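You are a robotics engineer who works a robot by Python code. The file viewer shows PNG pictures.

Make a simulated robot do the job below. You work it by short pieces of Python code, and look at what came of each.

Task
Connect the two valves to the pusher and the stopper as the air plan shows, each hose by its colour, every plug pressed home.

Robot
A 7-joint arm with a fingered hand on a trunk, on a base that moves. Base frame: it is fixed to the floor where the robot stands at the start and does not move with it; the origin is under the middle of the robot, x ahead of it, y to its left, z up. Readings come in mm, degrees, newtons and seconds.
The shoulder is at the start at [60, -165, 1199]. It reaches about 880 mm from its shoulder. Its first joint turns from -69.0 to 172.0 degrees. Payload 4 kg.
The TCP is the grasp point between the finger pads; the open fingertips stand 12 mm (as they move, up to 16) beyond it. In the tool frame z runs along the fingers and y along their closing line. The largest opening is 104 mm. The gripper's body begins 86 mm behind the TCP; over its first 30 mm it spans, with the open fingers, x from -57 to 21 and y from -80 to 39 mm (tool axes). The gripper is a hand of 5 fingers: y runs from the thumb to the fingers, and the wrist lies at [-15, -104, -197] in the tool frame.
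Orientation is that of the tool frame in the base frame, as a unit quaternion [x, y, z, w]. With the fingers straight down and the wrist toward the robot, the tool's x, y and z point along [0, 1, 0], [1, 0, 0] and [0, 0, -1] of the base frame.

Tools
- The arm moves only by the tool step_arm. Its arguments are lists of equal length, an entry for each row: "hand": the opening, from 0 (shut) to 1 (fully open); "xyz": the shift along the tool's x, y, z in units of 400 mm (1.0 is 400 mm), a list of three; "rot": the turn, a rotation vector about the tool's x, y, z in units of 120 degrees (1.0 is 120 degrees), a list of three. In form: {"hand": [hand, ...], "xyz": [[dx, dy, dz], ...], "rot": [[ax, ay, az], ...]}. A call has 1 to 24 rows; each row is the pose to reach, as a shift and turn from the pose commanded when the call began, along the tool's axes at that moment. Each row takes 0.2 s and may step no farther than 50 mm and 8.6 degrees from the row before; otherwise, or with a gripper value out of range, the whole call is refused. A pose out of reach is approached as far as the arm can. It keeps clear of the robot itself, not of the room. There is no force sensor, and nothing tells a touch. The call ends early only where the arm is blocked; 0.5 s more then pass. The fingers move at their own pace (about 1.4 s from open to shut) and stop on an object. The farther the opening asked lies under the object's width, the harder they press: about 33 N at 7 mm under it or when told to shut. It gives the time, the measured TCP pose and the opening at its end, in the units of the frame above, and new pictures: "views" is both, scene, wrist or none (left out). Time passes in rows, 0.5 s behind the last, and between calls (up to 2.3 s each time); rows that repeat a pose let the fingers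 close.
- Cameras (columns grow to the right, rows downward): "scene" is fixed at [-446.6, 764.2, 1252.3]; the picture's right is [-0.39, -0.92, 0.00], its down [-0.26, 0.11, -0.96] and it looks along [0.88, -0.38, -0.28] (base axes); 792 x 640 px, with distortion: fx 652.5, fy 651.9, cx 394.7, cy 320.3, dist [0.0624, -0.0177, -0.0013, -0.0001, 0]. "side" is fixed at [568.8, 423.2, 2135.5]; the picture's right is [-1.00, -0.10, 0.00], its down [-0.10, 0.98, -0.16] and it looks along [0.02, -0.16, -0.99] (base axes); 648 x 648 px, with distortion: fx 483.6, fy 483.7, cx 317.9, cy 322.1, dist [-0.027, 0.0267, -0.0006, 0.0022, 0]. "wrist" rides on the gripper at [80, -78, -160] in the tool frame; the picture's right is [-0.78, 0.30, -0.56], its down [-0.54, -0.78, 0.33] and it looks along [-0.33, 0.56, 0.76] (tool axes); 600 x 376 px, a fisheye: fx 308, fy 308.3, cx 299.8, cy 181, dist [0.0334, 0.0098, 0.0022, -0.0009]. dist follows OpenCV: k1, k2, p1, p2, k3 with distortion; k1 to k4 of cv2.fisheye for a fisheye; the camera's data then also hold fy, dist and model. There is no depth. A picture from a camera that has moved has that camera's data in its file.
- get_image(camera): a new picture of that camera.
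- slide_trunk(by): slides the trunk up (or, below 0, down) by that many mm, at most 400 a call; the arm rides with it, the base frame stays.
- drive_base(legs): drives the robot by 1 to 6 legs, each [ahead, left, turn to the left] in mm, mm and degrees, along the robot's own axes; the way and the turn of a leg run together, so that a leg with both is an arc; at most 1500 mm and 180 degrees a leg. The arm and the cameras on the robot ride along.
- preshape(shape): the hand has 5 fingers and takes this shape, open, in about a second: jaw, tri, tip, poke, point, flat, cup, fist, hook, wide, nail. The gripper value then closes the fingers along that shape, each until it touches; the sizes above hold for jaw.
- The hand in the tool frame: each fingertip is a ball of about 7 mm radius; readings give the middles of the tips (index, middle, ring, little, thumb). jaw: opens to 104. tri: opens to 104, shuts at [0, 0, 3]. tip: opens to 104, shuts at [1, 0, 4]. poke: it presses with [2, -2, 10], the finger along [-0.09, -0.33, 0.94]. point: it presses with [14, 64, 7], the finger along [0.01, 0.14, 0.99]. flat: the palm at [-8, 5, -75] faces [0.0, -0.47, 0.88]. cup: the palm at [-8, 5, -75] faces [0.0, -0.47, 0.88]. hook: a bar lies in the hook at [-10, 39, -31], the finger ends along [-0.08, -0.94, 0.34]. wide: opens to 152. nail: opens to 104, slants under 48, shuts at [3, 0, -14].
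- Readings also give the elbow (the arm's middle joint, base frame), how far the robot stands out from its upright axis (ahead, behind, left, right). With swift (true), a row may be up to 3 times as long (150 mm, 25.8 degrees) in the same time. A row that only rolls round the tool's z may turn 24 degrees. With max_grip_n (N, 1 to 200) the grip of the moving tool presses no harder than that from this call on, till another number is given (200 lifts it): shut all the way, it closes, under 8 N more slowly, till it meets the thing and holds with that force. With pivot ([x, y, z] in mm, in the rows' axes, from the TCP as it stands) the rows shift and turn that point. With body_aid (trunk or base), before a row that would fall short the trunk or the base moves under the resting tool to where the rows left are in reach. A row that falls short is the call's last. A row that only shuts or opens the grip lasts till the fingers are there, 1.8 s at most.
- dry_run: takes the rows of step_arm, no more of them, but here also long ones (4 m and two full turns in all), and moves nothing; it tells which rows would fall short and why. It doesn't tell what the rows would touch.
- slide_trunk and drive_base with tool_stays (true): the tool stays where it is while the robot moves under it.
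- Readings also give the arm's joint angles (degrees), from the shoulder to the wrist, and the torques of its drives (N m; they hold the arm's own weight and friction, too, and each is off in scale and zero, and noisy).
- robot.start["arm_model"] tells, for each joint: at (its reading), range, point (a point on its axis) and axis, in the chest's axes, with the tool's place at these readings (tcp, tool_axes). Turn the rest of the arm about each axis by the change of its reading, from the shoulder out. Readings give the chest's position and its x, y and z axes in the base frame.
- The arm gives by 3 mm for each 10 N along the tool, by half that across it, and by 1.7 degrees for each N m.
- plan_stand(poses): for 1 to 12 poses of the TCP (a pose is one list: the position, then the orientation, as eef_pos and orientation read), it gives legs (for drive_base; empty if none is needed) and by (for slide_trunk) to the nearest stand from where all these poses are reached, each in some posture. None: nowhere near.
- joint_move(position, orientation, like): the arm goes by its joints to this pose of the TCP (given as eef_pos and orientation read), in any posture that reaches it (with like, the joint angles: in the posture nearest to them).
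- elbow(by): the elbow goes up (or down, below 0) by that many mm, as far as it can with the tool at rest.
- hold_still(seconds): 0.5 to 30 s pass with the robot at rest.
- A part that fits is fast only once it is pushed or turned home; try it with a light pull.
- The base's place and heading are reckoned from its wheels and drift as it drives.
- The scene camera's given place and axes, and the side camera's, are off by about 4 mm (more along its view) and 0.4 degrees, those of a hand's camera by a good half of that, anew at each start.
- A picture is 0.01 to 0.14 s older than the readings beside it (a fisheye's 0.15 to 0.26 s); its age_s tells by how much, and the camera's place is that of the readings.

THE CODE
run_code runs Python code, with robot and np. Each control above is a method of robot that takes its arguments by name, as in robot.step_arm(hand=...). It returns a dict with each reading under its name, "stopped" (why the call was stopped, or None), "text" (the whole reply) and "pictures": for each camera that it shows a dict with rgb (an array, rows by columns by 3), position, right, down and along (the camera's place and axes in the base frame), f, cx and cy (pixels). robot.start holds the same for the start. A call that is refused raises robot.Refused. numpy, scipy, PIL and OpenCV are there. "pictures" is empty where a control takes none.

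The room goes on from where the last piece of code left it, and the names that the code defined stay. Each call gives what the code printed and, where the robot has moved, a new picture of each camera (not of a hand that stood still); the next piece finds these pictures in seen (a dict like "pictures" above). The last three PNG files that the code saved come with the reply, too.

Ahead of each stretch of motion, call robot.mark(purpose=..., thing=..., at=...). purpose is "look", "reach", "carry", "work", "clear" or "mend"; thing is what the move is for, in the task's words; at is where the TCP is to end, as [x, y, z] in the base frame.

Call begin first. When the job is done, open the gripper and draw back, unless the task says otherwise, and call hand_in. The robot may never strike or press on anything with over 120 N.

Request:
begin()

```text
The code runs in /workdir/runs/start0.
clock: 0.0
eef_pos: [189.0, 249.6, 1231.2]
orientation: [0.707, 0.707, -0.001, -0.001]
width: 103.7
shape: jaw
fingertips: [[6.4, 58.3, 3.2], [-11.1, 59.6, 3.5], [-27.4, 59.3, 0.3], [-42.5, 57.9, -19.2], [-0.2, -58.8, 2.3]]
joint angles: [141.3, -18.8, -68.4, 98.5, 106.4, -104.1, 121.9]
joint torques: [6.67, 9.16, 5.4, -4.45, -0.65, -0.42, -0.01]
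elbow: [252.6, -38.0, 1449.6]
trunk travel left (down, up): [-694.0, 216.0]
robot x, y, heading: [2.7, 1.2, 0.2]
stands out: [334.0, 240.0, 286.0, 240.0]
chest position: [1.0, 0.3, 1199.0]
chest axes: [[1.0, 0.0, -0.0012], [0.0, 1.0, -0.0003], [0.0012, 0.0003, 1.0]]
at 0 s; pictures: scene, wrist, side
```

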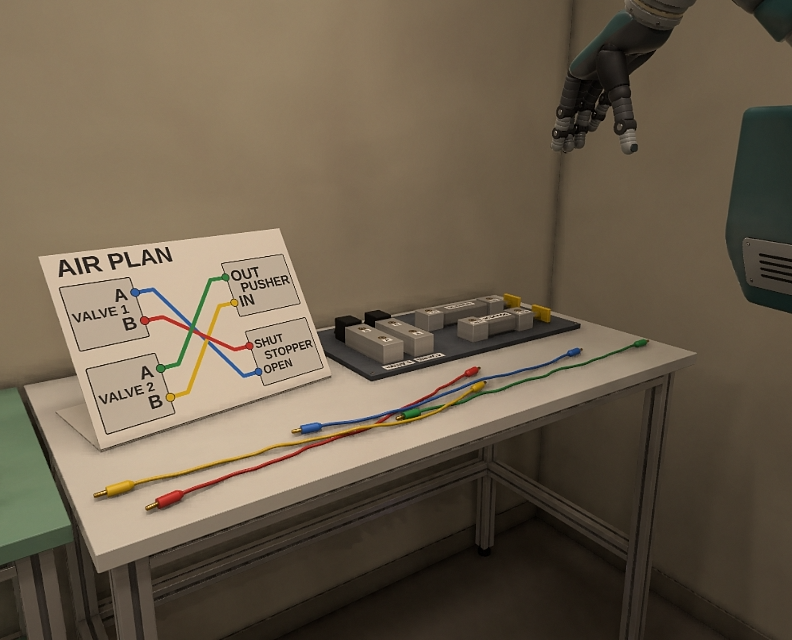

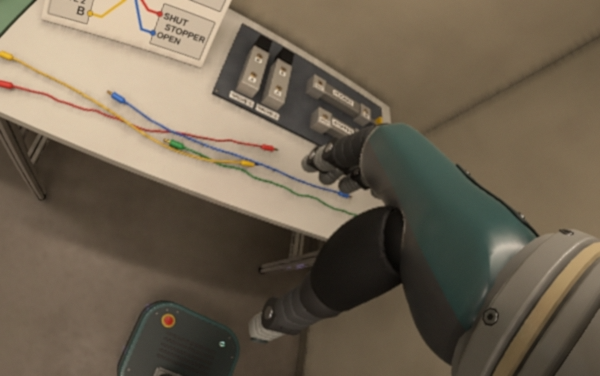

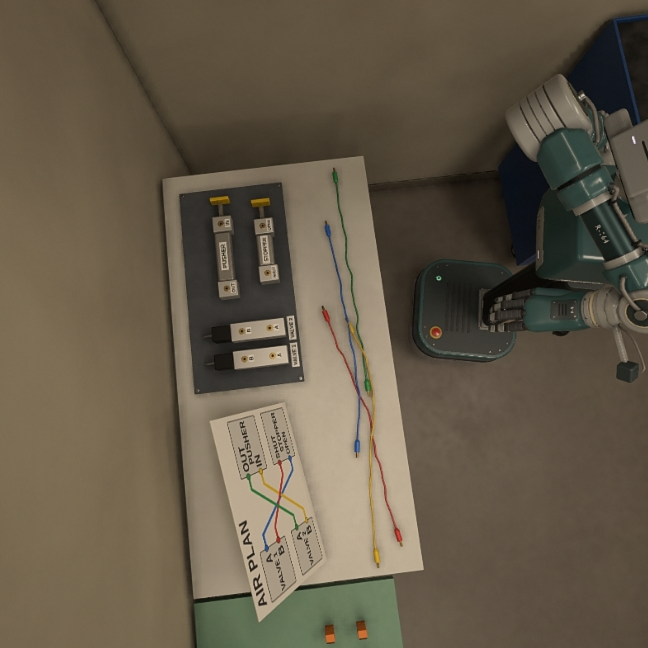

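```python
import cv2, json
from PIL import Image
print(robot.start.keys())
print(robot.start['arm_model'])
P=robot.start['pictures']
for k,v in P.items():
    print(k,{a:(b if a!='rgb' else b.shape) for a,b in v.items()})
def crop(pic,x0,y0,x1,y1,s,name):
    im=Image.fromarray(pic['rgb'] if isinstance(pic,dict) else pic).crop((x0,y0,x1,y1)).resize((int((x1-x0)*s),int((y1-y0)*s)),Image.BICUBIC); im.save(name)
crop(P['side'],160,150,430,420,4,'a.png')
crop(P['scene'],300,270,680,440,3.5,'b.png')
crop(P['scene'],20,220,350,470,3,'c.png')
```

```text
dict_keys(['stopped', 'text', 'clock', 'eef_pos', 'orientation', 'width', 'shape', 'fingertips', 'joint angles', 'joint torques', 'elbow', 'trunk travel left (down, up)', 'robot x, y, heading', 'stands out', 'chest position', 'chest axes', 'pictures', 'arm_model'])
{'at': [141.33, -18.78, -68.35, 98.54, 106.38, -104.15, 121.95], 'range': [[-66.0, 170.0], [-23.0, 147.0], [-147.0, 147.0], [2.0, 144.0], [-164.0, 164.0], [-115.0, 115.0], [-172.0, 172.0]], 'point': [[58.6, -95.4, -0.1], [58.6, -165.4, -0.1], [118.8, -132.5, 75.4], [249.9, -38.4, 251.5], [203.1, 54.8, 254.5], [81.8, 233.8, 229.9], [115.0, 233.9, 186.0]], 'axis': [[0.0, -1.0, -0.0003], [0.7815, 0.0002, -0.6239], [0.5907, 0.3217, 0.74], [-0.6523, -0.3495, 0.6726], [-0.5574, 0.8225, -0.1132], [0.6767, 0.5291, 0.512], [0.6027, 0.0014, -0.798]], 'slides': [False, False, False, False, False, False, False], 'tcp': [186.5, 249.1, 32.8], 'tool_axes': [[-0.0007, 1.0, 0.0012], [1.0, 0.0007, 0.0011], [0.0011, 0.0012, -1.0]]}
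scene {'position': array([-446.6,  764.2, 1252.3]), 'right': array([-0.391 , -0.9204,  0.    ]), 'down': array([-0.2592,  0.1101, -0.9595]), 'along': array([ 0.8831, -0.3751, -0.2817]), 'f': 652.5, 'cx': 394.7, 'cy': 320.3, 'fy': 651.9, 'dist': array([ 0.0624, -0.0177, -0.0013, -0.0001,  0.    ]), 'model': 'radial', 'age_s': 0.02, 'rgb': (640, 792, 3)}
wrist {'position': array([ 110.7,  329.2, 1390.3]), 'right': array([ 0.2964, -0.7766,  0.5558]), 'down': array([-0.7772, -0.5344, -0.3324]), 'along': array([ 0.5552, -0.3334, -0.7619]), 'f': 308.0, 'cx': 299.8, 'cy': 181.0, 'fy': 308.3, 'dist': array([ 0.0334,  0.0098,  0.0022, -0.0009]), 'model': 'fisheye', 'age_s': 0.213, 'rgb': (376, 600, 3)}
side {'position': array([ 568.8,  423.2, 2135.5]), 'right': array([-0.9952, -0.0979,  0.    ]), 'down': array([-0.0966,  0.982 , -0.1623]), 'along': array([ 0.0159, -0.1615, -0.9867]), 'f': 483.6, 'cx': 317.9, 'cy': 322.1, 'fy': 483.7, 'dist': array([-0.027 ,  0.0267, -0.0006,  0.0022,  0.    ]), 'model': 'radial', 'age_s': 0.029, 'rgb': (648, 648, 3)}
at 0 s; pictures: a.png, b.png, c.png
```

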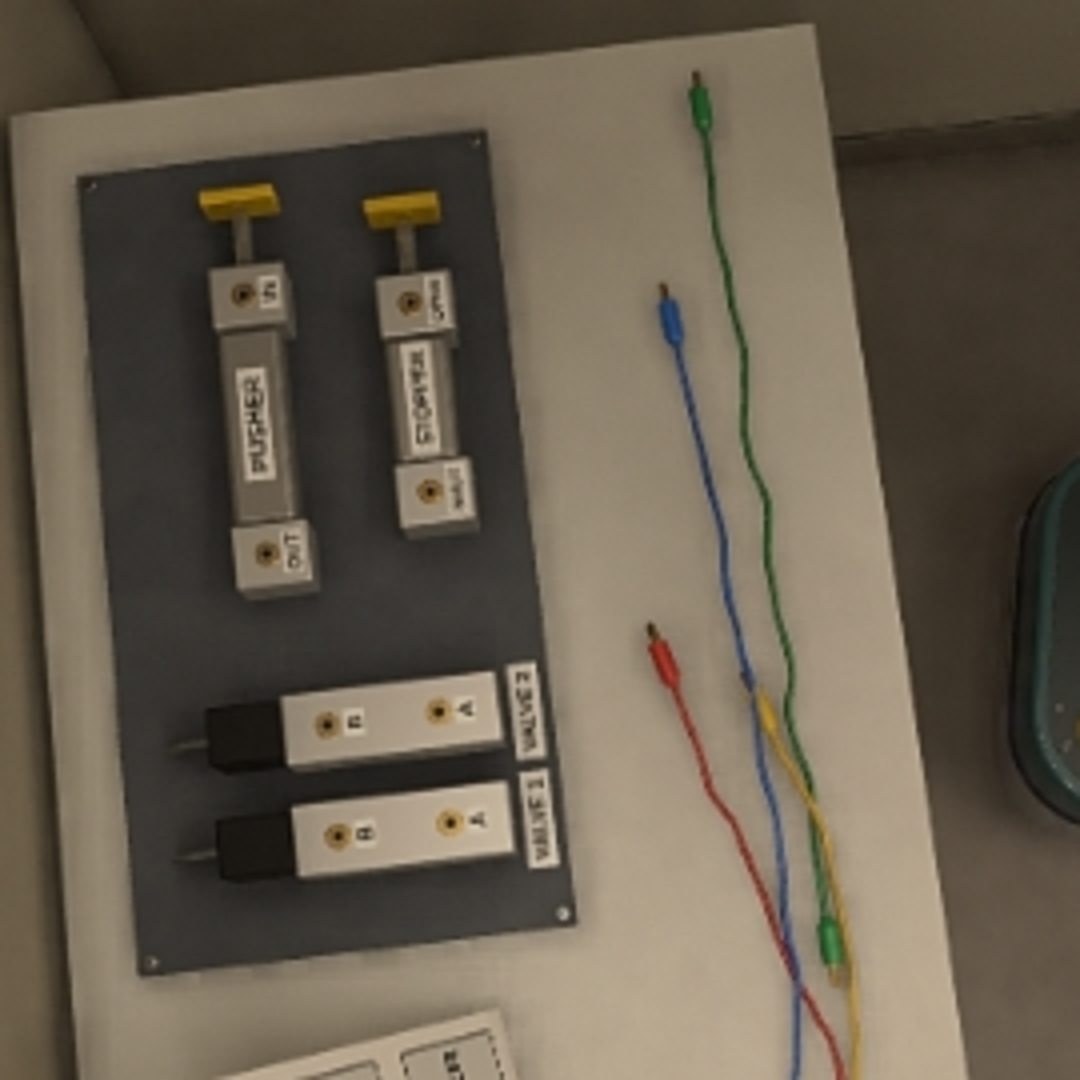

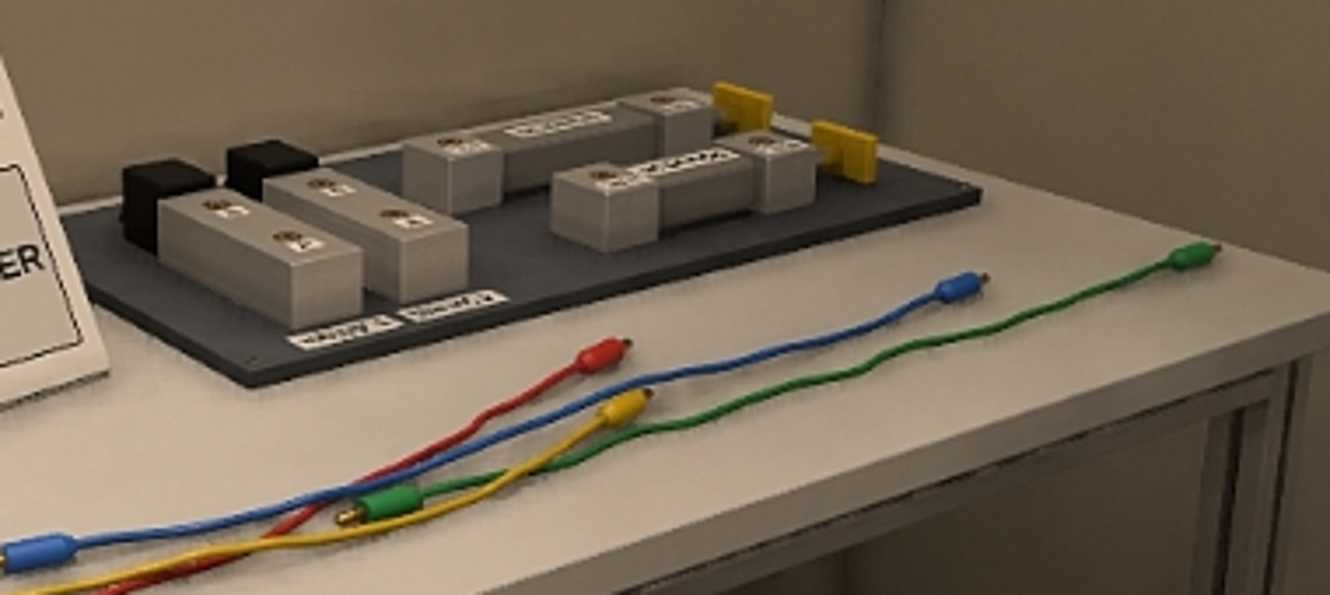

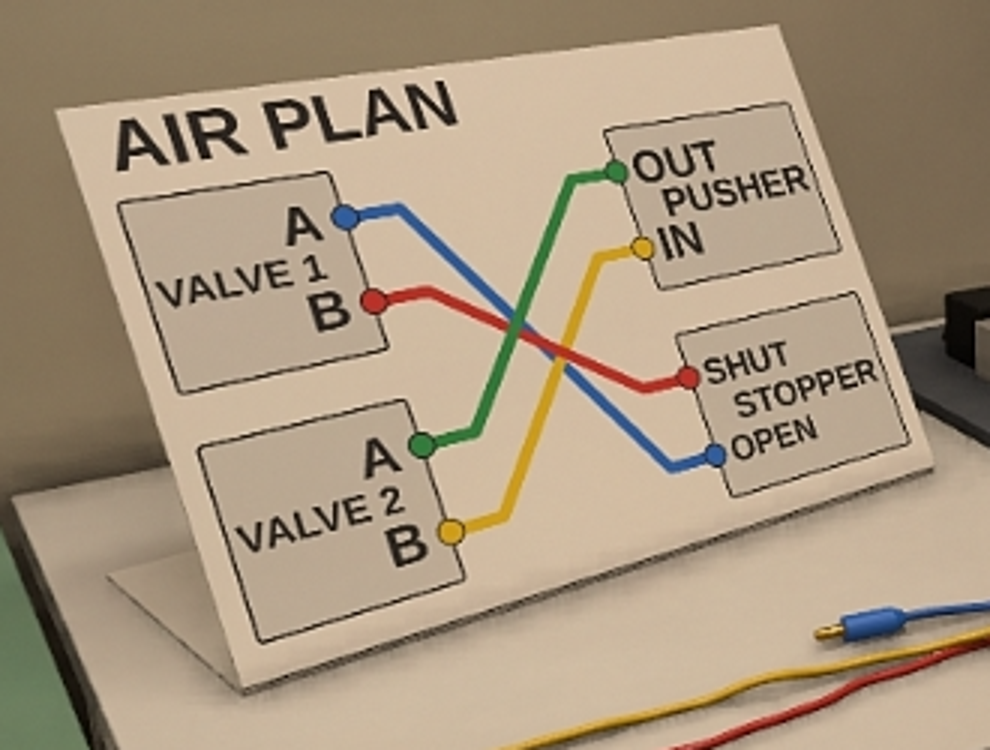

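```python
from scipy.spatial.transform import Rotation as Rot
from scipy.optimize import least_squares
np.set_printoptions(precision=2,suppress=True,linewidth=160)
def camK(p): return np.array([[p['f'],0,p['cx']],[0,p['fy'],p['cy']],[0,0,1.]])
def camR(p):
    M=np.array([p['right'],p['down'],p['along']],float)
    u,s,vt=np.linalg.svd(M); return u@vt
def proj(p,X):
    X=np.atleast_2d(np.array(X,float)); c=(X-p['position'])@camR(p).T
    if p['model']=='fisheye':
        r=np.hypot(c[:,0],c[:,1]); th=np.arctan2(r,c[:,2]); k=p['dist']
        td=th*(1+k[0]*th**2+k[1]*th**4+k[2]*th**6+k[3]*th**8)
        s=td/np.maximum(r,1e-9)
        return np.c_[p['f']*c[:,0]*s+p['cx'],p['fy']*c[:,1]*s+p['cy']]
    uv,_=cv2.projectPoints(c.reshape(-1,1,3),np.zeros(3),np.zeros(3),camK(p),np.array(p['dist'],float))
    return uv.reshape(-1,2)
def ray(p,uv):
    uv=np.array(uv,float).reshape(1,1,2)
    if p['model']=='fisheye':
        n=cv2.fisheye.undistortPoints(uv,camK(p),np.array(p['dist'],float)).ravel()
    else: n=cv2.undistortPoints(uv,camK(p),np.array(p['dist'],float)).ravel()
    d=camR(p).T@np.array([n[0],n[1],1]); return d/np.linalg.norm(d)
def onz(p,uv,z):
    d=ray(p,uv); return p['position']+d*(z-p['position'][2])/d[2]
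def tri(obs):
    A=np.zeros((3,3)); b=np.zeros(3)
    for p,uv in obs:
        d=ray(p,uv); M=np.eye(3)-np.outer(d,d); A+=M; b+=M@p['position']
    X=np.linalg.solve(A,b)
    return X,[np.round(proj(p,X)[0]-np.array(uv),1) for p,uv in obs]
def un(u,v,x0,y0,s): return (x0+(u+.5)/s-.5,y0+(v+.5)/s-.5)
sd=lambda u,v:un(u,v,160,150,4); sc=lambda u,v:un(u,v,300,270,3.5)
pts={'V1A':((451,822),(287,237)),'V1B':((338,835),(218,205)),'V2A':((439,711),(393,214)),'V2B':((327,724),(322,183)),
'OUT':((266,553),(452,143)),'IN':((243,294),(664,96)),'SHUT':((430,491),(603,175)),'OPEN':((410,302),(763,141)),
'redR':((663,663),(602,356)),'blueR':((671,320),(959,288)),'greenR':((700,105),(1191,256)),'yelR':((769,716),(624,408)),'greenL':((831,940),(390,503)),
'bscrewFL':((563,913),(251,360)),'bscrewFR':((477,142),(961,185))}
for k,(a,b) in pts.items():
    print(k,*tri([(P['side'],sd(*a)),(P['scene'],sc(*b))]))
for k,a,b in [('tFR',(363.5,156),(696,353)),('tFL',(423.5,570),(97,556)),('yelL',(377,555),(120,488)),('redL',(398,535),(169,499)),('blueL',(357.5,446),(310,427.5))]:
    print(k,*tri([(P['side'],a),(P['scene'],b)]))
crop(P['side'],310,290,440,590,4,'a.png')
crop(P['scene'],80,400,340,530,5,'b.png')
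crop(P['wrist'],0,0,400,260,3.3,'c.png')
```

```text
V1A [699.62 309.98 854.95] [array([ 0.7, -1.4]), array([-2.1,  0.1])]
V1B [773.2  325.27 855.07] [array([ 0.8, -1.7]), array([-2.4,  0.1])]
V2A [715.9  236.65 854.9 ] [array([ 0.8, -1.4]), array([-2.1,  0.2])]
V2B [789.3  251.96 855.63] [array([ 0.9, -1.7]), array([-2.4,  0.1])]
OUT [844.92 138.09 854.14] [array([ 1.2, -2. ]), array([-2.8,  0.3])]
IN [883.55 -43.18 857.91] [array([ 1.4, -2.2]), array([-2.9,  0.5])]
SHUT [738.69  85.07 854.76] [array([ 1.1, -1.7]), array([-2.5,  0.4])]
OPEN [767.85 -49.11 854.18] [array([ 1.3, -1.9]), array([-2.8,  0.5])]
redR [568.84 180.08 808.97] [array([ 1.1, -1.7]), array([-2.9,  0.4])]
blueR [586.77 -69.5  808.11] [array([ 1.1, -1.5]), array([-2.6,  0.5])]
greenR [ 581.04 -236.43  807.79] [array([ 1.2, -1.5]), array([-2.7,  0.7])]
yelR [492.3  210.65 812.17] [array([ 1.1, -1.7]), array([-3.1,  0.4])]
greenL [438.35 362.27 809.74] [array([ 0.4, -0.8]), array([-1.6,  0.1])]
bscrewFL [621.29 361.48 815.85] [array([ 0.5, -1.1]), array([-1.8,  0.1])]
bscrewFR [ 740.  -188.5  815.5] [array([ 1.1, -1.6]), array([-2.4,  0.6])]
tFR [ 501.65 -311.06  800.09] [array([ 1.2, -1.3]), array([-2.6,  0.7])]
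tFL [254.88 822.9  801.08] [array([ 0.1, -1.4]), array([-3.2, -0.1])]
yelL [378.84 796.26 810.25] [array([ 0.1, -1. ]), array([-2.1, -0.1])]
redL [328.07 741.98 809.36] [array([ 0.2, -1.1]), array([-2.2, -0.1])]
blueL [451.63 527.08 810.19] [array([ 0.3, -0.9]), array([-1.7,  0. ])]
at 0 s; pictures: a.png, b.png, c.png
```

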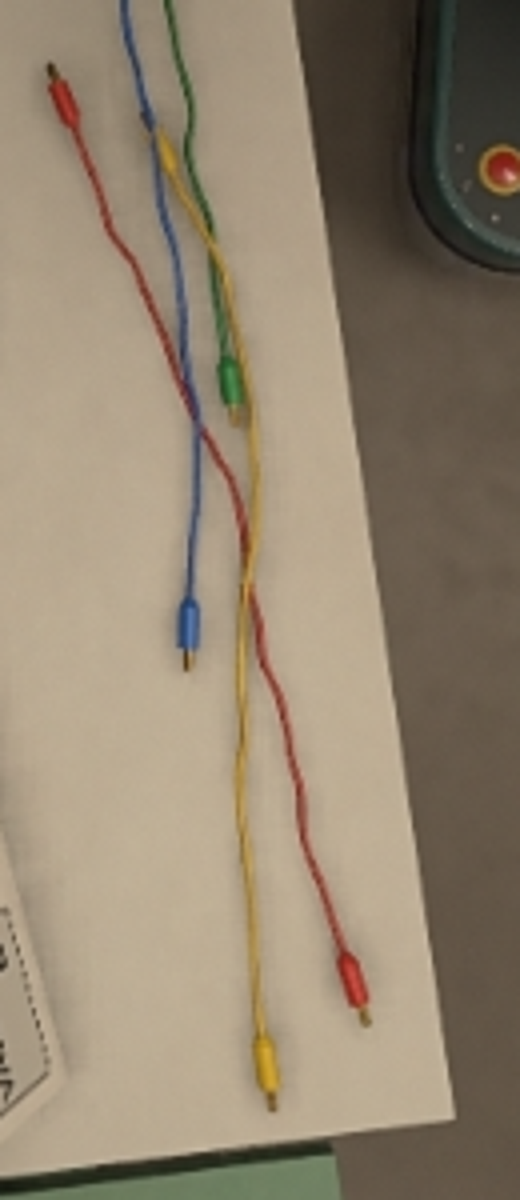

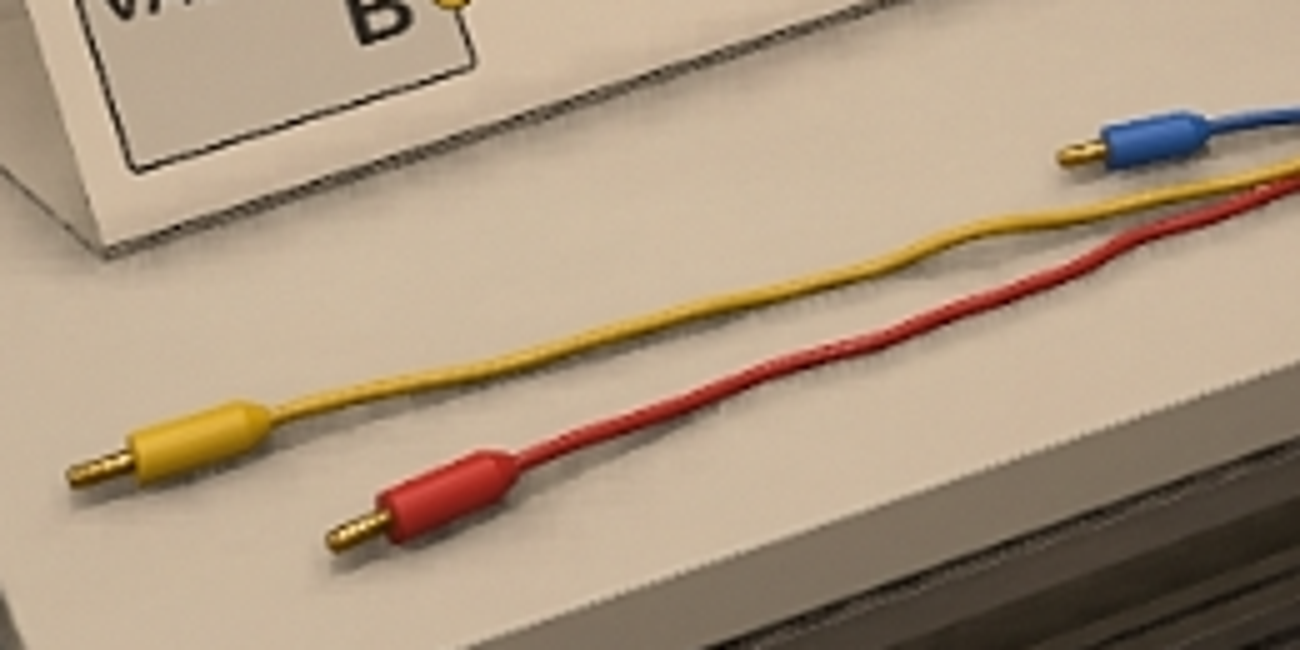

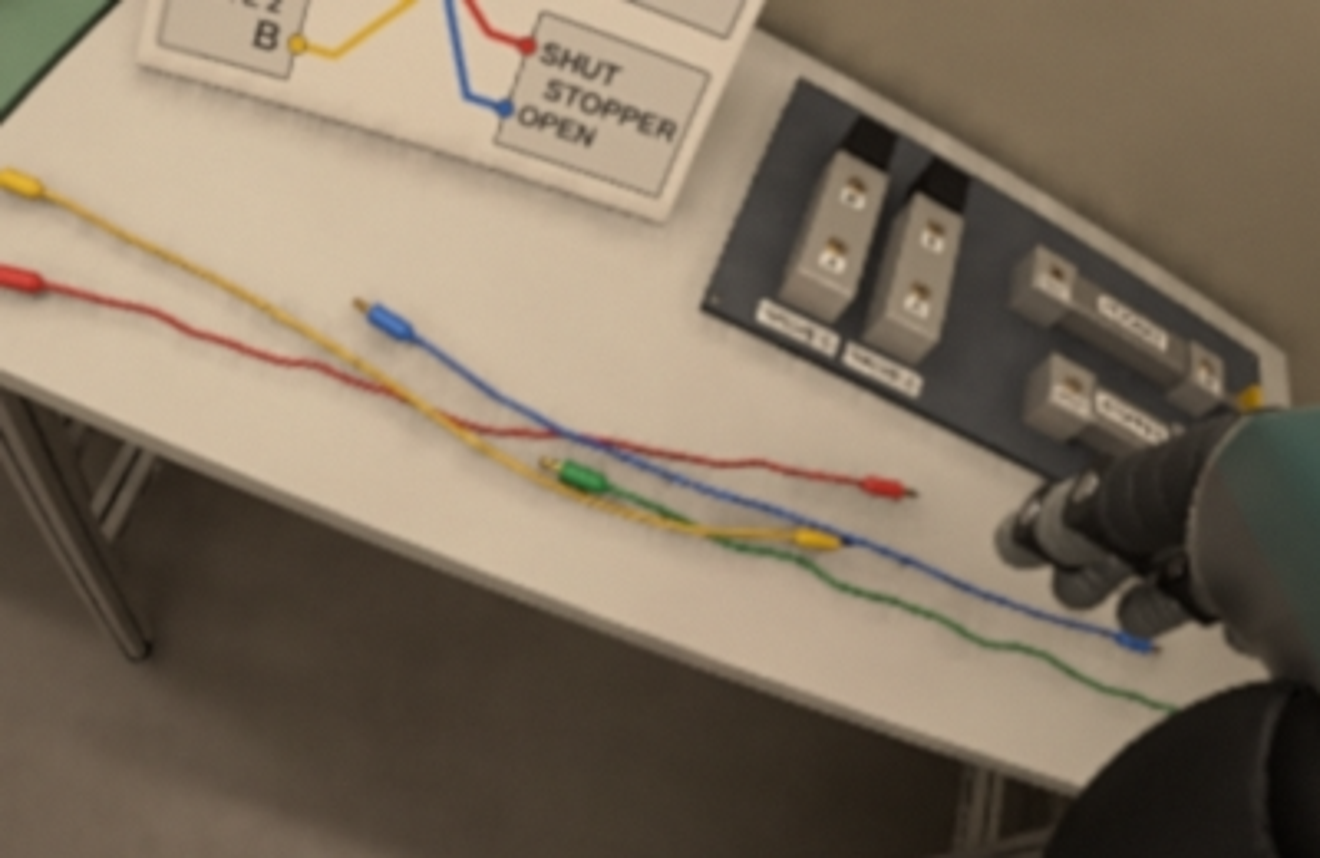

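```python
def avg(cam,n=6):
    ps=[robot.get_image(camera=cam)['pictures'][cam] for i in range(n)]
    p=dict(ps[-1]); p['rgb']=np.clip(np.mean([q['rgb'].astype(float) for q in ps],0)+.5,0,255).astype(np.uint8)
    p['position']=np.mean([q['position'] for q in ps],0)
    return p
r=robot.get_image(camera='scene'); print(r['text']); print(r.keys())
S0={c:avg(c,6) for c in ['scene','side','wrist']}
crop(S0['scene'],85,470,195,520,12,'a.png')
crop(S0['scene'],530,0,720,170,6,'b.png')
crop(S0['side'],470,60,648,400,3.5,'c.png')
```

```text
taken
dict_keys(['stopped', 'text', 'taken', 'pictures'])
at 0 s; pictures: a.png, b.png, c.png
```

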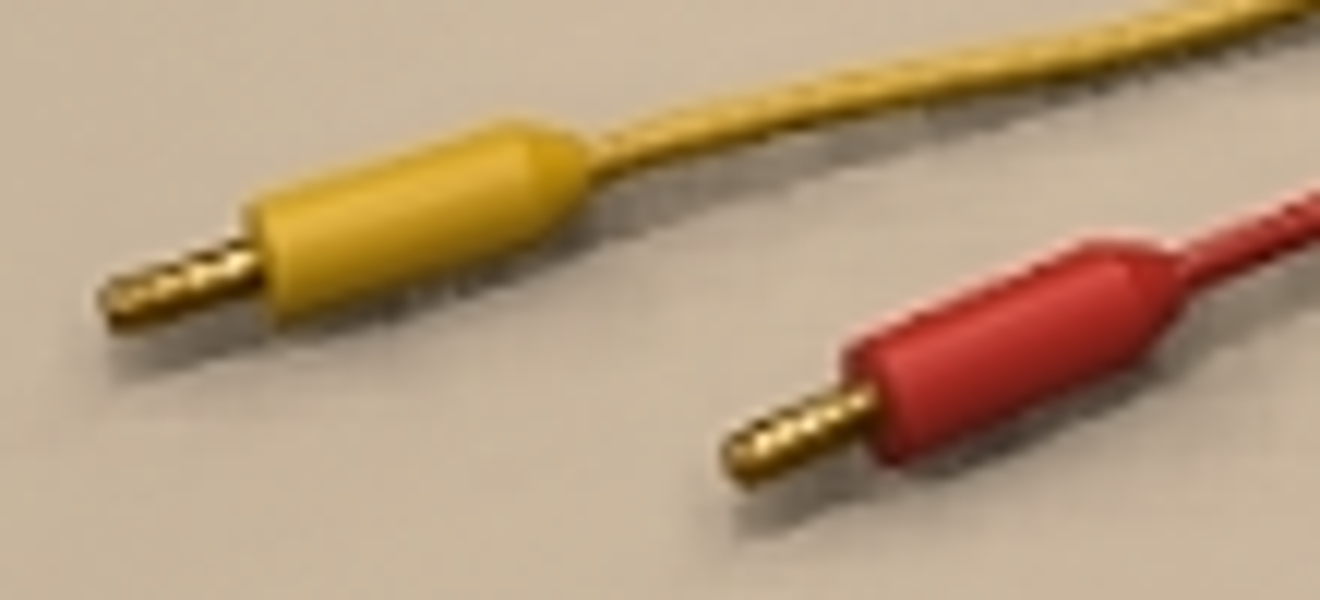

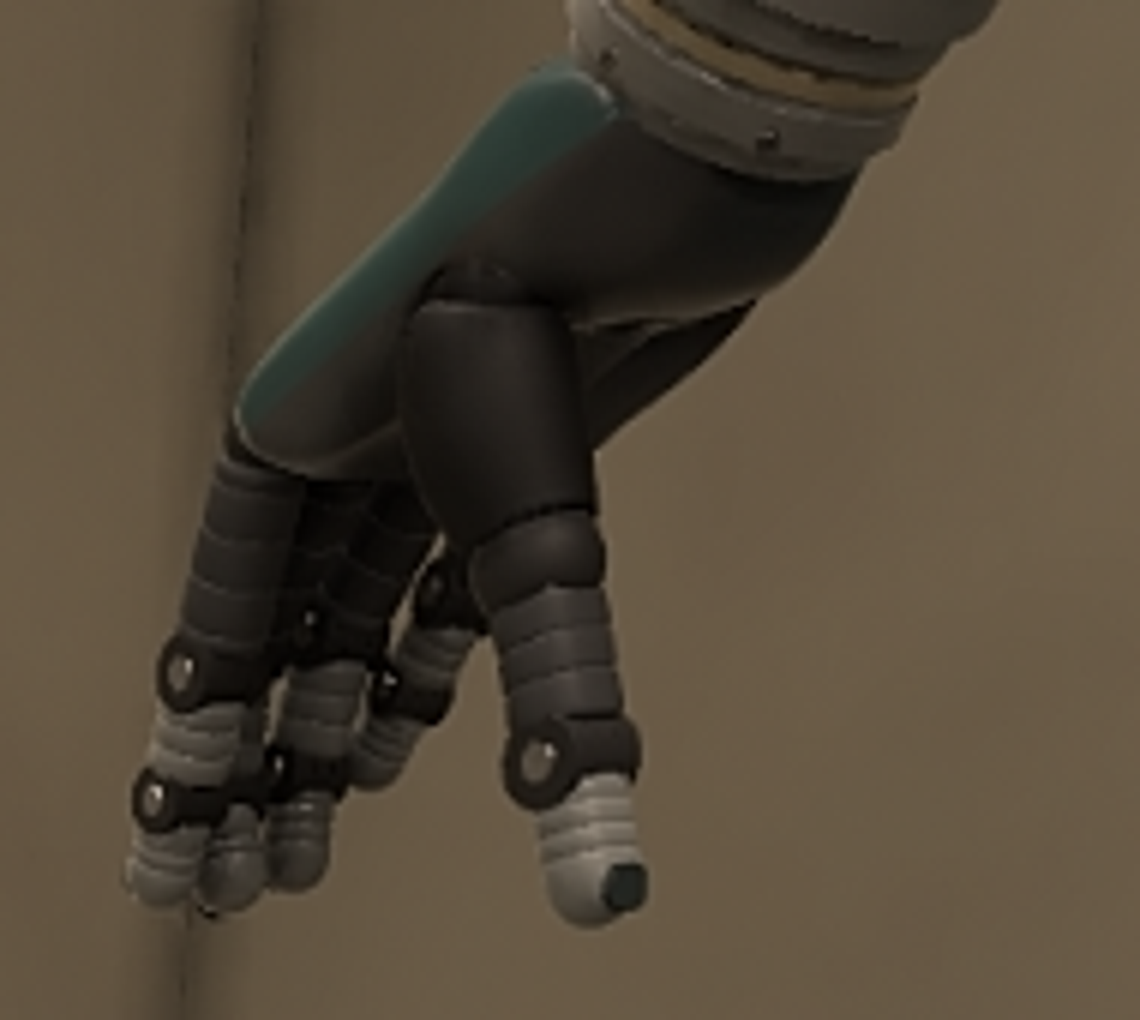

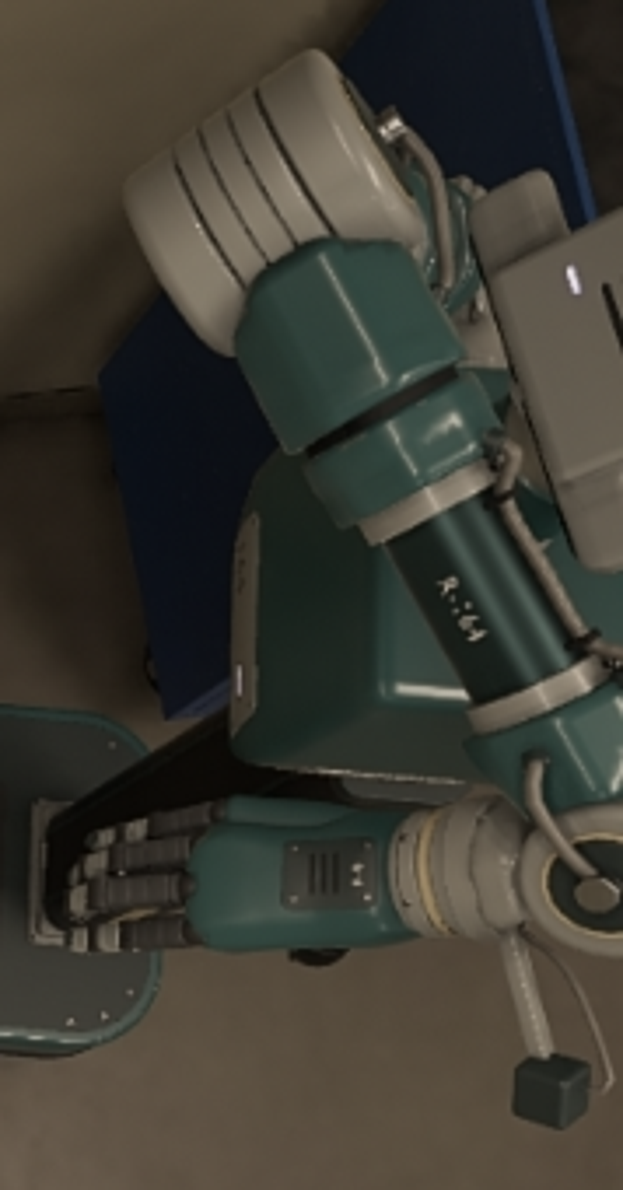

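```python
f=lambda u,v:un(u,v,85,470,12)
for nm,q in [('yel',[(105,312),(262,268),(520,182),(595,168)]),('red',[(730,465),(868,405),(1110,305),(1185,275)])]:
    X=np.array([onz(S0['scene'],f(*a),809) for a in q]); print(nm,X,np.linalg.norm(np.diff(X,axis=0),axis=1))
d1=ray(S0['scene'],f(385,158)); d2=ray(S0['scene'],f(420,283)); print('dia',np.linalg.norm(d1-d2)*np.linalg.norm(X[1]-S0['scene']['position']))
for nm,uv,z in [('tBR',(163,179),801),('tBL',(193,598),801),('wallR floor',(372,188),0),('wallR floor2',(500,175),0),('bin',(517,263),500),('bin2',(499,166),500),('base',(413,300),200),('base',(465,260),200),('base',(465,361),200),('chest',(537,276),1000),('card',(211,420),1000),('card',(285,403),801),('card',(327,556),801)]:
    print(nm,onz(S0['side'],uv,z))
print(tri([(S0['side'],(211,420)),(S0['scene'],(280,228))]),tri([(S0['side'],(260,620)),(S0['scene'],(39,256))]),tri([(S0['side'],(285,403)),(S0['scene'],(331,376))]))
print(tri([(S0['side'],(537,276)),(S0['scene'],(745,300))]),tri([(S0['side'],(545,192)),(S0['scene'],(750,108))]))
AM=robot.start['arm_model']
q0=np.array(AM['at']); PT=np.array(AM['point']); AX=np.array(AM['axis']); AX/=np.linalg.norm(AX,axis=1)[:,None]; RG=np.array(AM['range'])
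R0t=np.array(AM['tool_axes']).T; T0=np.array(AM['tcp'])
def rod(a,t):
    K=np.array([[0,-a[2],a[1]],[a[2],0,-a[0]],[-a[1],a[0],0]]); return np.eye(3)+np.sin(t)*K+(1-np.cos(t))*K@K
def fk(q,full=False):
    R=np.eye(3); t=np.zeros(3); ps=[];axs=[]
    for i in range(7):
        ps.append(R@PT[i]+t); axs.append(R@AX[i])
        Ri=rod(AX[i],np.radians(q[i]-q0[i])); t=R@(PT[i]-Ri@PT[i])+t; R=R@Ri
    if full: return R@T0+t,R@R0t,np.array(ps),np.array(axs)
    return R@T0+t,R@R0t
print(fk(np.zeros(7),True))
```

```text
yel [[374.   824.37 809.  ]
 [376.7  809.63 809.  ]
 [384.29 784.62 809.  ]
 [384.12 777.23 809.  ]] [14.99 26.14  7.39]
red [[317.27 767.09 809.  ]
 [323.23 753.75 809.  ]
 [333.06 729.54 809.  ]
 [336.   721.82 809.  ]] [14.61 26.13  8.26]
dia 12.961793747053198
tBR [1088.52 -176.72  801.  ]
tBL [841.09 953.43 801.  ]
wallR floor [ 413.28 -586.01    0.  ]
wallR floor2 [-182.97 -710.97    0.  ]
bin [ -78.16 -121.46  500.  ]
bin2 [  -2.1  -480.03  500.  ]
base [222.27 -22.68 200.  ]
base [  18.71 -212.93  200.  ]
base [ -1.78 206.04 200.  ]
chest [  70.28   72.91 1000.  ]
card [ 810.68  489.7  1000.  ]
card [657.75 435.9  801.  ]
card [506.95 816.74 801.  ]
(array([ 794.68,  480.94, 1069.16]), [array([ 0.9, -2.1]), array([-2.6, -0.2])]) (array([ 644.19,  871.55, 1068.9 ]), [array([ 0.2, -1.6]), array([-2.1, -0.6])]) (array([655.8 , 431.08, 807.26]), [array([ 0.7, -1.7]), array([-2.7,  0. ])])
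(array([  91.62,   87.45, 1053.08]), [array([ 0.9, -0.7]), array([-2.2,  0.7])]) (array([ 187.77,   -0.55, 1276.68]), [array([-3.9,  2.9]), array([ 6.7, -3.9])])
(array([  24.38, -150.19, -880.64]), array([[ 0. ,  0.8, -0.6],
       [ 1. ,  0. ,  0. ],
       [ 0. , -0.6, -0.8]]), array([[  58.6 ,  -95.4 ,   -0.1 ],
       [  58.61, -165.4 ,   -0.14],
       [  58.79, -165.28, -102.15],
       [  79.  , -165.26, -340.15],
       [  59.14, -165.21, -442.58],
       [  59.41, -165.17, -660.2 ],
       [  59.47, -165.2 , -715.24]]), array([[ 0., -1., -0.],
       [-1.,  0., -0.],
       [ 0.,  0., -1.],
       [ 0., -1., -0.],
       [ 0.,  0., -1.],
       [ 0., -1., -0.],
       [ 0.,  0., -1.]]))
at 0 s; pictures: none, as the robot has not moved
```

```python
UP=np.array([0,0,1.])
def az(t): return np.array([np.cos(np.radians(t)),np.sin(np.radians(t)),0])
def Rpick(psi,a):
    h=az(psi); c,s=np.cos(np.radians(a)),np.sin(np.radians(a))
    x=h*c+UP*s; z=h*s-UP*c; return np.c_[x,np.cross(z,x),z]
def Rins(eps,a):
    e=az(eps); c,s=np.cos(np.radians(a)),np.sin(np.radians(a))
    x=-UP*c-e*s; z=-UP*s+e*c; return np.c_[x,np.cross(z,x),z]
pZ,RZ,psZ,axZ=fk(np.zeros(7),True)
SH=np.array([58.6,-165.4,-0.1]); WR0=psZ[5]; WT=RZ.T@(WR0-pZ); print('wrist in tool',WT)
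def Rx(t): return rod(np.array([1.,0,0]),t)
def Ry(t): return rod(np.array([0,1.,0]),t)
def Rz(t): return rod(np.array([0,0,1.]),t)
E0=np.array([20.,0,-340]); F0=np.array([-20.,0,-320])
qs=np.radians(np.linspace(2,144,600)); Ls=np.array([np.linalg.norm(E0+Ry(-t)@F0) for t in qs]); i0=np.argmax(Ls)
def ik_all(p,R,sw):
    # p,R in chest frame; sw swivel (0 elbow down, + outwards/right)
    w=p+R@WT-SH; L=np.linalg.norm(w)
    if L>Ls.max()-1 or L<Ls[-1]: return []
    q4=np.interp(-L,-Ls[i0:],qs[i0:]); w0=E0+Ry(-q4)@F0; n0=w0/np.linalg.norm(w0)
    e0=E0-n0*(E0@n0); e0/=np.linalg.norm(e0)
    n=w/L; dn=-UP+n*n[2]; dn/=np.linalg.norm(dn); e=rod(n,np.radians(sw))@dn
    Rs=np.c_[n,e,np.cross(n,e)]@np.c_[n0,e0,np.cross(n0,e0)].T
    a,b,c=-Rot.from_matrix(Rs).as_euler('YXZ')
    Rw=(Rs@Ry(-q4)).T@R@RZ.T
    d,e_,f_=-Rot.from_matrix(Rw).as_euler('ZYZ')
    out=[]
    for s3 in [(a,b,c),(a+np.pi,np.pi-b,c+np.pi)]:
        for w3 in [(d,e_,f_),(d+np.pi,-e_,f_+np.pi)]:
            q=(np.degrees([*s3,q4,*w3])+180)%360-180
            out.append((q,np.min(np.minimum(q-RG[:,0],RG[:,1]-q)),SH+Rs@E0))
    return out
for sw in range(-180,180,20):
    for q,m,el in ik_all(T0,R0t,sw):
        if m>-3: print(sw,q,m,el)
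def tochest(p,R,st):
    Rb=Rz(np.radians(st[2])); return Rb.T@(np.array(p)-np.array([st[0],st[1],st[3]])),Rb.T@R
SOCK={'V1A':[699.6,310,855],'V1B':[773.2,325.3,855],'V2A':[715.9,236.7,855],'V2B':[789.3,252,855],'OUT':[844.9,138.1,855],'IN':[883.5,-43.2,855],'SHUT':[738.7,85.1,855],'OPEN':[767.9,-49.1,855]}
def show(name,p,R,st):
    pc,Rc=tochest(p,R,st); print(name,'reach',np.linalg.norm(pc+Rc@WT-SH).round())
    for sw in range(-30,181,30):
        for q,m,el in ik_all(pc,Rc,sw):
            if m>0: print('   ',sw,q.round(),round(m),el.round())
st=[200,200,12,1250]
show('yelR',[492,210,808],Rpick(-55,40),st)
show('blueR',[587,-70,808],Rpick(-75,40),st)
show('blueL',[452,527,808],Rpick(100,40),st)
for e in (-60,-30,0): show('IN %d'%e,np.array(SOCK['IN'])+[0,0,17],Rins(e,40),st); show('V1B %d'%e,np.array(SOCK['V1B'])+[0,0,17],Rins(e,40),st)
```

```text
wrist in tool [ -14.93 -104.47 -197.25]
-160 [164.19 -13.14 -83.18  98.5  125.48 -82.56 111.52] 5.808537669314774 [145.28 -68.75 314.77]
-160 [164.19 -13.14 -83.18  98.5  -54.52  82.56 -68.48] 5.808537669314774 [145.28 -68.75 314.77]
-140 [149.33 -16.15 -73.34  98.5  112.77 -96.16 119.07] 6.851166355972623 [217.51 -52.43 279.16]
-140 [149.33 -16.15 -73.34  98.5  -67.23  96.16 -60.93] 6.851166355972623 [217.51 -52.43 279.16]
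-120 [ 134.87  -21.47  -64.41   98.5   101.25 -111.03  123.73] 1.529844360595689 [272.06 -24.17 224.59]
-120 [134.87 -21.47 -64.41  98.5  -78.75 111.03 -56.27] 1.529844360595689 [272.06 -24.17 224.59]
yelR reach 494.0
blueR reach 471.0
    30 [  10.  -20.   28.   96.  -75. -108.  151.] 3 [ 134.  -56. -314.]
    30 [ 10. -20.  28.  96. 105. 108. -29.] 3 [ 134.  -56. -314.]
blueL reach 448.0
    -30 [ 21.   7. -85. 102. -20. -63. 112.] 30 [ 184. -187. -316.]
    -30 [ 21.   7. -85. 102. 160.  63. -68.] 4 [ 184. -187. -316.]
    0 [ -0.   1. -64. 102. -25. -54.  86.] 24 [  65. -153. -340.]
    0 [ -0.   1. -64. 102. 155.  54. -94.] 9 [  65. -153. -340.]
    30 [-19. -12. -46. 102. -24. -44.  57.] 11 [ -34.  -79. -316.]
    30 [ -19.  -12.  -46.  102.  156.   44. -123.] 8 [ -34.  -79. -316.]
IN -60 reach 493.0
    -30 [ 15.  25.  -7.  90. -10. -55. -21.] 48 [ 160. -307. -293.]
    0 [ 17.   4.  14.  90. -14. -50. -48.] 27 [ 175. -197. -319.]
    30 [ 26. -14.  37.  90. -15. -45. -77.] 9 [ 217.  -94. -293.]
V1B -60 reach 528.0
    -30 [ 33.   0. -55.  81. -31. -89.  14.] 23 [ 254. -150. -279.]
    -30 [  33.    0.  -55.   81.  149.   89. -166.] 6 [ 254. -150. -279.]
    0 [ 20. -14. -33.  81. -52. -76.  -1.] 9 [ 187.  -75. -303.]
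IN -30 reach 494.0
    -30 [ 10.  28.   6.  90.  36. -44. -74.] 51 [ 129. -325. -293.]
    -30 [  10.   28.    6.   90. -144.   44.  106.] 20 [ 129. -325. -293.]
    0 [ 16.   8.  26.  90.  31. -56. -98.] 31 [ 166. -221. -318.]
    0 [  16.    8.   26.   90. -149.   56.   82.] 15 [ 166. -221. -318.]
    30 [  28.   -9.   48.   90.   21.  -66. -120.] 14 [ 229. -130. -293.]
    30 [  28.   -9.   48.   90. -159.   66.   60.] 5 [ 229. -130. -293.]
    60 [  47.  -18.   75.   90.    8.  -71. -143.] 5 [ 301.  -76. -222.]
    90 [  68.  -19.  104.   90.   -5.  -72. -166.] 4 [ 361.  -74. -126.]
    120 [ 87.  -9. 130.  90. -18. -68. 172.] 0 [ 395. -125.  -30.]
    120 [ 87.  -9. 130.  90. 162.  68.  -8.] 2 [ 395. -125.  -30.]
V1B -30 reach 465.0
    -30 [ 24.  12. -49.  98. -19. -65. -10.] 35 [ 208. -219. -301.]
    -30 [ 24.  12. -49.  98. 161.  65. 170.] 2 [ 208. -219. -301.]
    0 [ 11.  -6. -27.  98. -26. -56. -34.] 17 [ 139. -123. -328.]
    0 [ 11.  -6. -27.  98. 154.  56. 146.] 10 [ 139. -123. -328.]
IN 0 reach 547.0
    -30 [  16.   32.   11.   75.   75.  -62. -122.] 50 [ 156. -350. -270.]
    -30 [  16.   32.   11.   75. -105.   62.   58.] 53 [ 156. -350. -270.]
    0 [  23.   16.   33.   75.   54.  -79. -131.] 36 [ 201. -268. -292.]
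    0 [  23.   16.   33.   75. -126.   79.   49.] 36 [ 201. -268. -292.]
    30 [  35.    3.   55.   75.   32.  -92. -144.] 23 [ 264. -199. -270.]
    30 [  35.    3.   55.   75. -148.   92.   36.] 16 [ 264. -199. -270.]
    60 [  52.   -4.   79.   75.    7.  -98. -162.] 10 [ 328. -161. -209.]
    90 [ 69.  -3. 105.  75. 161.  96.  -1.] 3 [ 375. -165. -125.]
    120 [ 85.   5. 129.  75. -43. -86. 163.] 9 [ 394. -209.  -42.]
    120 [ 85.   5. 129.  75. 137.  86. -17.] 18 [ 394. -209.  -42.]
V1B 0 reach 450.0
    -30 [ 18.  18. -36. 101.  18. -46. -55.] 41 [ 177. -260. -305.]
    -30 [  18.   18.  -36.  101. -162.   46.  125.] 2 [ 177. -260. -305.]
    0 [  9.  -2. -14. 101.  19. -54. -84.] 21 [ 130. -147. -333.]
    0 [   9.   -2.  -14.  101. -161.   54.   96.] 3 [ 130. -147. -333.]
at 0 s; pictures: none, as the robot has not moved
```

```python
def show(name,p,R,st,sws=range(-150,1,30),mm=3):
    pc,Rc=tochest(p,R,st); print(name,'reach',np.linalg.norm(pc+Rc@WT-SH).round())
    for sw in sws:
        for q,m,el in ik_all(pc,Rc,sw):
            if m>mm: print('   ',sw,q.round(),round(m),el.round())
for st in ([200,200,12,1250],):
    show('yelR',[492,210,808],Rpick(-55,40),st)
    show('blueR',[587,-70,808],Rpick(-75,40),st)
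    show('greenR',[581,-236,808],Rpick(-82,40),st)
    show('redR',[569,180,808],Rpick(-65,40),st)
    show('blueL',[452,527,808],Rpick(100,40),st)
    show('greenL',[438,362,808],Rpick(100,40),st)
    for e in (-30,0,30): show('IN %d'%e,np.array(SOCK['IN'])+[0,0,17],Rins(e,40),st); show('V1B %d'%e,np.array(SOCK['V1B'])+[0,0,17],Rins(e,40),st)
```

```text
yelR reach 494.0
    -120 [  80.   -9. -137.   90.  110.  -88.  -95.] 10 [ 385. -100.  -71.]
    -120 [  80.   -9. -137.   90.  -70.   88.   85.] 10 [ 385. -100.  -71.]
    -90 [  64.    4. -116.   90.   90. -109.  -91.] 6 [ 360. -169. -158.]
    -90 [  64.    4. -116.   90.  -90.  109.   89.] 6 [ 360. -169. -158.]
blueR reach 471.0
    -120 [  77.   44. -128.   96.   86.  -95. -112.] 19 [ 304. -391.  -70.]
    -120 [  77.   44. -128.   96.  -94.   95.   68.] 19 [ 304. -391.  -70.]
greenR reach 498.0
    -120 [  65.   67. -112.   89.   72.  -97. -130.] 18 [ 193. -470.  -72.]
    -120 [  65.   67. -112.   89. -108.   97.   50.] 18 [ 193. -470.  -72.]
redR reach 527.0
    -120 [  80.    2. -133.   81.  109.  -93. -103.] 14 [ 391. -164.  -76.]
    -120 [  80.    2. -133.   81.  -71.   93.   77.] 14 [ 391. -164.  -76.]
blueL reach 448.0
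    -90 [  64.   -6. -127.  102.   -1.  -73.  161.] 11 [ 355. -114. -160.]
    -60 [  44.    4. -108.  102.  -12.  -70.  136.] 27 [ 290. -172. -250.]
    -30 [ 21.   7. -85. 102. -20. -63. 112.] 30 [ 184. -187. -316.]
    -30 [ 21.   7. -85. 102. 160.  63. -68.] 4 [ 184. -187. -316.]
    0 [ -0.   1. -64. 102. -25. -54.  86.] 24 [  65. -153. -340.]
    0 [ -0.   1. -64. 102. 155.  54. -94.] 9 [  65. -153. -340.]
greenL reach 346.0
    -90 [  62.   17. -138.  124.  -21.  -79.  164.] 8 [ 343. -250. -167.]
    -90 [  62.   17. -138.  124.  159.   79.  -16.] 5 [ 343. -250. -167.]
    -60 [  39.   32. -113.  124.  -27.  -68.  138.] 20 [ 242. -328. -237.]
    -60 [  39.   32. -113.  124.  153.   68.  -42.] 11 [ 242. -328. -237.]
    -30 [  9.  35. -80. 124. -27. -56. 110.] 20 [ 106. -342. -288.]
    -30 [  9.  35. -80. 124. 153.  56. -70.] 11 [ 106. -342. -288.]
    0 [-18.  24. -51. 124. -18. -45.  78.] 20 [ -28. -287. -306.]
IN -30 reach 494.0
    -120 [  83.   64. -125.   90.  -20.  -24.   58.] 22 [ 222. -463.  -30.]
    -120 [  83.   64. -125.   90.  160.   24. -122.] 4 [ 222. -463.  -30.]
    -90 [ 35.  64. -59.  90.  13. -22.   0.] 54 [ 161. -465. -126.]
    -60 [ 12.  48. -18.  90.  34. -31. -45.] 54 [ 127. -414. -222.]
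    -60 [  12.   48.  -18.   90. -146.   31.  135.] 18 [ 127. -414. -222.]
    -30 [ 10.  28.   6.  90.  36. -44. -74.] 51 [ 129. -325. -293.]
    -30 [  10.   28.    6.   90. -144.   44.  106.] 20 [ 129. -325. -293.]
    0 [ 16.   8.  26.  90.  31. -56. -98.] 31 [ 166. -221. -318.]
    0 [  16.    8.   26.   90. -149.   56.   82.] 15 [ 166. -221. -318.]
V1B -30 reach 465.0
    -120 [  88.   11. -132.   98.   14.  -69.   63.] 15 [ 394. -218.  -27.]
    -90 [  68.   22. -105.   98.    2.  -72.   39.] 42 [ 355. -274. -127.]
    -60 [ 44.  22. -75.  98.  -9. -71.  14.] 44 [ 287. -275. -228.]
    -30 [ 24.  12. -49.  98. -19. -65. -10.] 35 [ 208. -219. -301.]
    0 [ 11.  -6. -27.  98. -26. -56. -34.] 17 [ 139. -123. -328.]
    0 [ 11.  -6. -27.  98. 154.  56. 146.] 10 [ 139. -123. -328.]
IN 0 reach 547.0
    -120 [  78.   66. -117.   75.   19.   21.   -1.] 30 [ 206. -470.  -42.]
    -90 [  34.   65.  -53.   75.  133.  -26. -135.] 31 [ 159. -466. -125.]
    -90 [ 34.  65. -53.  75. -47.  26.  45.] 69 [ 159. -466. -125.]
    -60 [  16.   50.  -14.   75.   98.  -43. -121.] 51 [ 140. -422. -209.]
    -60 [ 16.  50. -14.  75. -82.  43.  59.] 69 [ 140. -422. -209.]
    -30 [  16.   32.   11.   75.   75.  -62. -122.] 50 [ 156. -350. -270.]
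    -30 [  16.   32.   11.   75. -105.   62.   58.] 53 [ 156. -350. -270.]
    0 [  23.   16.   33.   75.   54.  -79. -131.] 36 [ 201. -268. -292.]
    0 [  23.   16.   33.   75. -126.   79.   49.] 36 [ 201. -268. -292.]
V1B 0 reach 450.0
    -120 [  88.   26. -132.  101.  -12.  -40.   56.] 15 [ 370. -301.  -25.]
    -90 [  64.   36. -100.  101.   -0.  -37.   17.] 43 [ 316. -349. -128.]
    -60 [ 37.  33. -64. 101.  12. -40. -21.] 43 [ 245. -334. -230.]
    -30 [ 18.  18. -36. 101.  18. -46. -55.] 41 [ 177. -260. -305.]
    0 [  9.  -2. -14. 101.  19. -54. -84.] 21 [ 130. -147. -333.]
IN 30 reach 628.0
    -120 [  71.   55. -109.   43.   -3.   65.    3.] 38 [ 255. -433.  -76.]
    -90 [  52.   55.  -66.   43.  145.  -68. -165.] 7 [ 231. -432. -124.]
    -90 [ 52.  55. -66.  43. -35.  68.  15.] 41 [ 231. -432. -124.]
    -60 [  40.   47.  -28.   43.  115.  -77. -157.] 15 [ 224. -409. -172.]
    -60 [ 40.  47. -28.  43. -65.  77.  23.] 38 [ 224. -409. -172.]
    -30 [  36.   37.    2.   43.   87.  -88. -155.] 17 [ 236. -370. -207.]
    -30 [ 36.  37.   2.  43. -93.  88.  25.] 27 [ 236. -370. -207.]
    0 [  40.   27.   28.   43.   59.  -99. -159.] 13 [ 264. -326. -220.]
    0 [  40.   27.   28.   43. -121.   99.   21.] 16 [ 264. -326. -220.]
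V1B 30 reach 489.0
    -120 [  87.   34. -129.   92. -103.  -10.  124.] 18 [ 349. -341.  -30.]
    -120 [  87.   34. -129.   92.   77.   10.  -56.] 18 [ 349. -341.  -30.]
    -90 [ 62.  41. -92.  92.  97. -13. -96.] 52 [ 297. -374. -127.]
    -90 [ 62.  41. -92.  92. -83.  13.  84.] 52 [ 297. -374. -127.]
    -60 [ 37.  35. -55.  92.  78. -35. -98.] 52 [ 241. -347. -223.]
    -60 [  37.   35.  -55.   92. -102.   35.   82.] 52 [ 241. -347. -223.]
    -30 [  22.   19.  -26.   92.   65.  -56. -108.] 42 [ 196. -268. -294.]
    -30 [  22.   19.  -26.   92. -115.   56.   72.] 42 [ 196. -268. -294.]
    0 [  17.   -1.   -3.   92.   50.  -75. -121.] 22 [ 175. -158. -320.]
    0 [  17.   -1.   -3.   92. -130.   75.   59.] 22 [ 175. -158. -320.]
at 0 s; pictures: none, as the robot has not moved
```

```python
def best(p,R,st,sws=range(-150,1,10)):
    pc,Rc=tochest(p,R,st); b=(-99,None,None)
    L=np.linalg.norm(pc+Rc@WT-SH)
    for sw in sws:
        for q,m,el in ik_all(pc,Rc,sw):
            if q[5]<0 and abs(q[1])<90:
                m=min(m,(655-L)/1.5)
                if m>b[0]: b=(m,sw,q)
    return b
poses={'yelR':([492,210,808],Rpick(-58,38)),'blueR':([587,-70,808],Rpick(-75,38)),'greenR':([581,-236,808],Rpick(-88,38)),'redR':([569,180,808],Rpick(-62,38)),
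'blueL':([452,527,808],Rpick(100,38)),'greenL':([438,362,808],Rpick(100,38)),'redL':([390,600,808],Rpick(108,38)),
'IN':(np.array(SOCK['IN'])+[0,0,17],Rins(5,38)),'V1B':(np.array(SOCK['V1B'])+[0,0,17],Rins(15,38))}
res=[]
for x in (100,170,240):
  for y in (120,200,280):
    for hd in (-20,-5,12):
      for z in (1200,1300,1400):
        ms=[best(p,R,[x,y,hd,z],range(-150,1,15))[0] for p,R in poses.values()]
        res.append((min(ms),x,y,hd,z,np.round(ms)))
res.sort(key=lambda t:-t[0])
for r_ in res[:20]: print(r_)
```

```text
(np.float64(14.962184806914564), 240, 200, 12, 1300, array([15., 20., 22., 19., 28., 28., 16., 37., 45.]))
(np.float64(14.11079800269357), 170, 200, 12, 1300, array([18., 22., 22., 14., 30., 30., 18., 30., 58.]))
(np.float64(14.08840000620691), 240, 280, 12, 1300, array([14., 22., 28., 19., 37., 22., 29., 27., 41.]))
(np.float64(12.946696148301726), 100, 200, 12, 1200, array([17., 14., 14., 13., 33., 19., 21., 20., 57.]))
(np.float64(12.844560698115856), 170, 200, 12, 1200, array([15., 17., 15., 17., 30., 13., 18., 48., 46.]))
(np.float64(11.730433911057276), 240, 280, -5, 1300, array([12., 19., 23., 16., 34., 25., 24., 25., 51.]))
(np.float64(11.704070409753854), 240, 200, 12, 1400, array([18., 25., 32., 18., 24., 47., 12., 20., 54.]))
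(np.float64(11.560549975867616), 170, 280, 12, 1300, array([19., 22., 26., 14., 40., 25., 31., 12., 55.]))
(np.float64(11.463153006205971), 170, 280, -5, 1200, array([14., 15., 16., 16., 31., 11., 21., 18., 53.]))
(np.float64(10.064305339661814), 240, 200, 12, 1200, array([20., 14., 16., 15., 26., 10., 14., 54., 32.]))
(np.float64(8.481839106155954), 240, 280, 12, 1400, array([21., 29., 28., 21., 37., 44., 26.,  8., 60.]))
(np.float64(8.267523137062597), 240, 200, -5, 1300, array([ 8., 15., 22., 10., 21., 31., 10., 36., 43.]))
(np.float64(8.16632420920294), 170, 200, -5, 1200, array([ 8., 15., 14.,  9., 19., 19.,  8., 38., 42.]))
(np.float64(7.224415259580297), 100, 120, 12, 1200, array([11., 14., 13.,  9., 19., 28.,  7., 35., 47.]))
(np.float64(7.031715097599317), 240, 280, -20, 1300, array([ 7., 15., 23.,  8., 29., 27., 22.,  7., 38.]))
(np.float64(6.376020050310331), 170, 280, 12, 1200, array([14., 16., 16., 16., 24.,  6., 30., 36., 42.]))
(np.float64(6.357414723416582), 240, 280, -5, 1200, array([16., 15., 16., 14., 26.,  6., 22., 42., 38.]))
(np.float64(6.116073656320879), 170, 200, -5, 1300, array([ 6., 18., 21.,  8., 19., 35.,  9., 11., 38.]))
(np.float64(5.904864207734647), 240, 200, -5, 1400, array([ 7., 21., 29.,  9., 17., 45.,  6., 11., 37.]))
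(np.float64(5.532573831437617), 240, 200, -5, 1200, array([ 6., 15., 15.,  9., 19., 14.,  9., 53., 43.]))
at 0 s; pictures: none, as the robot has not moved
```

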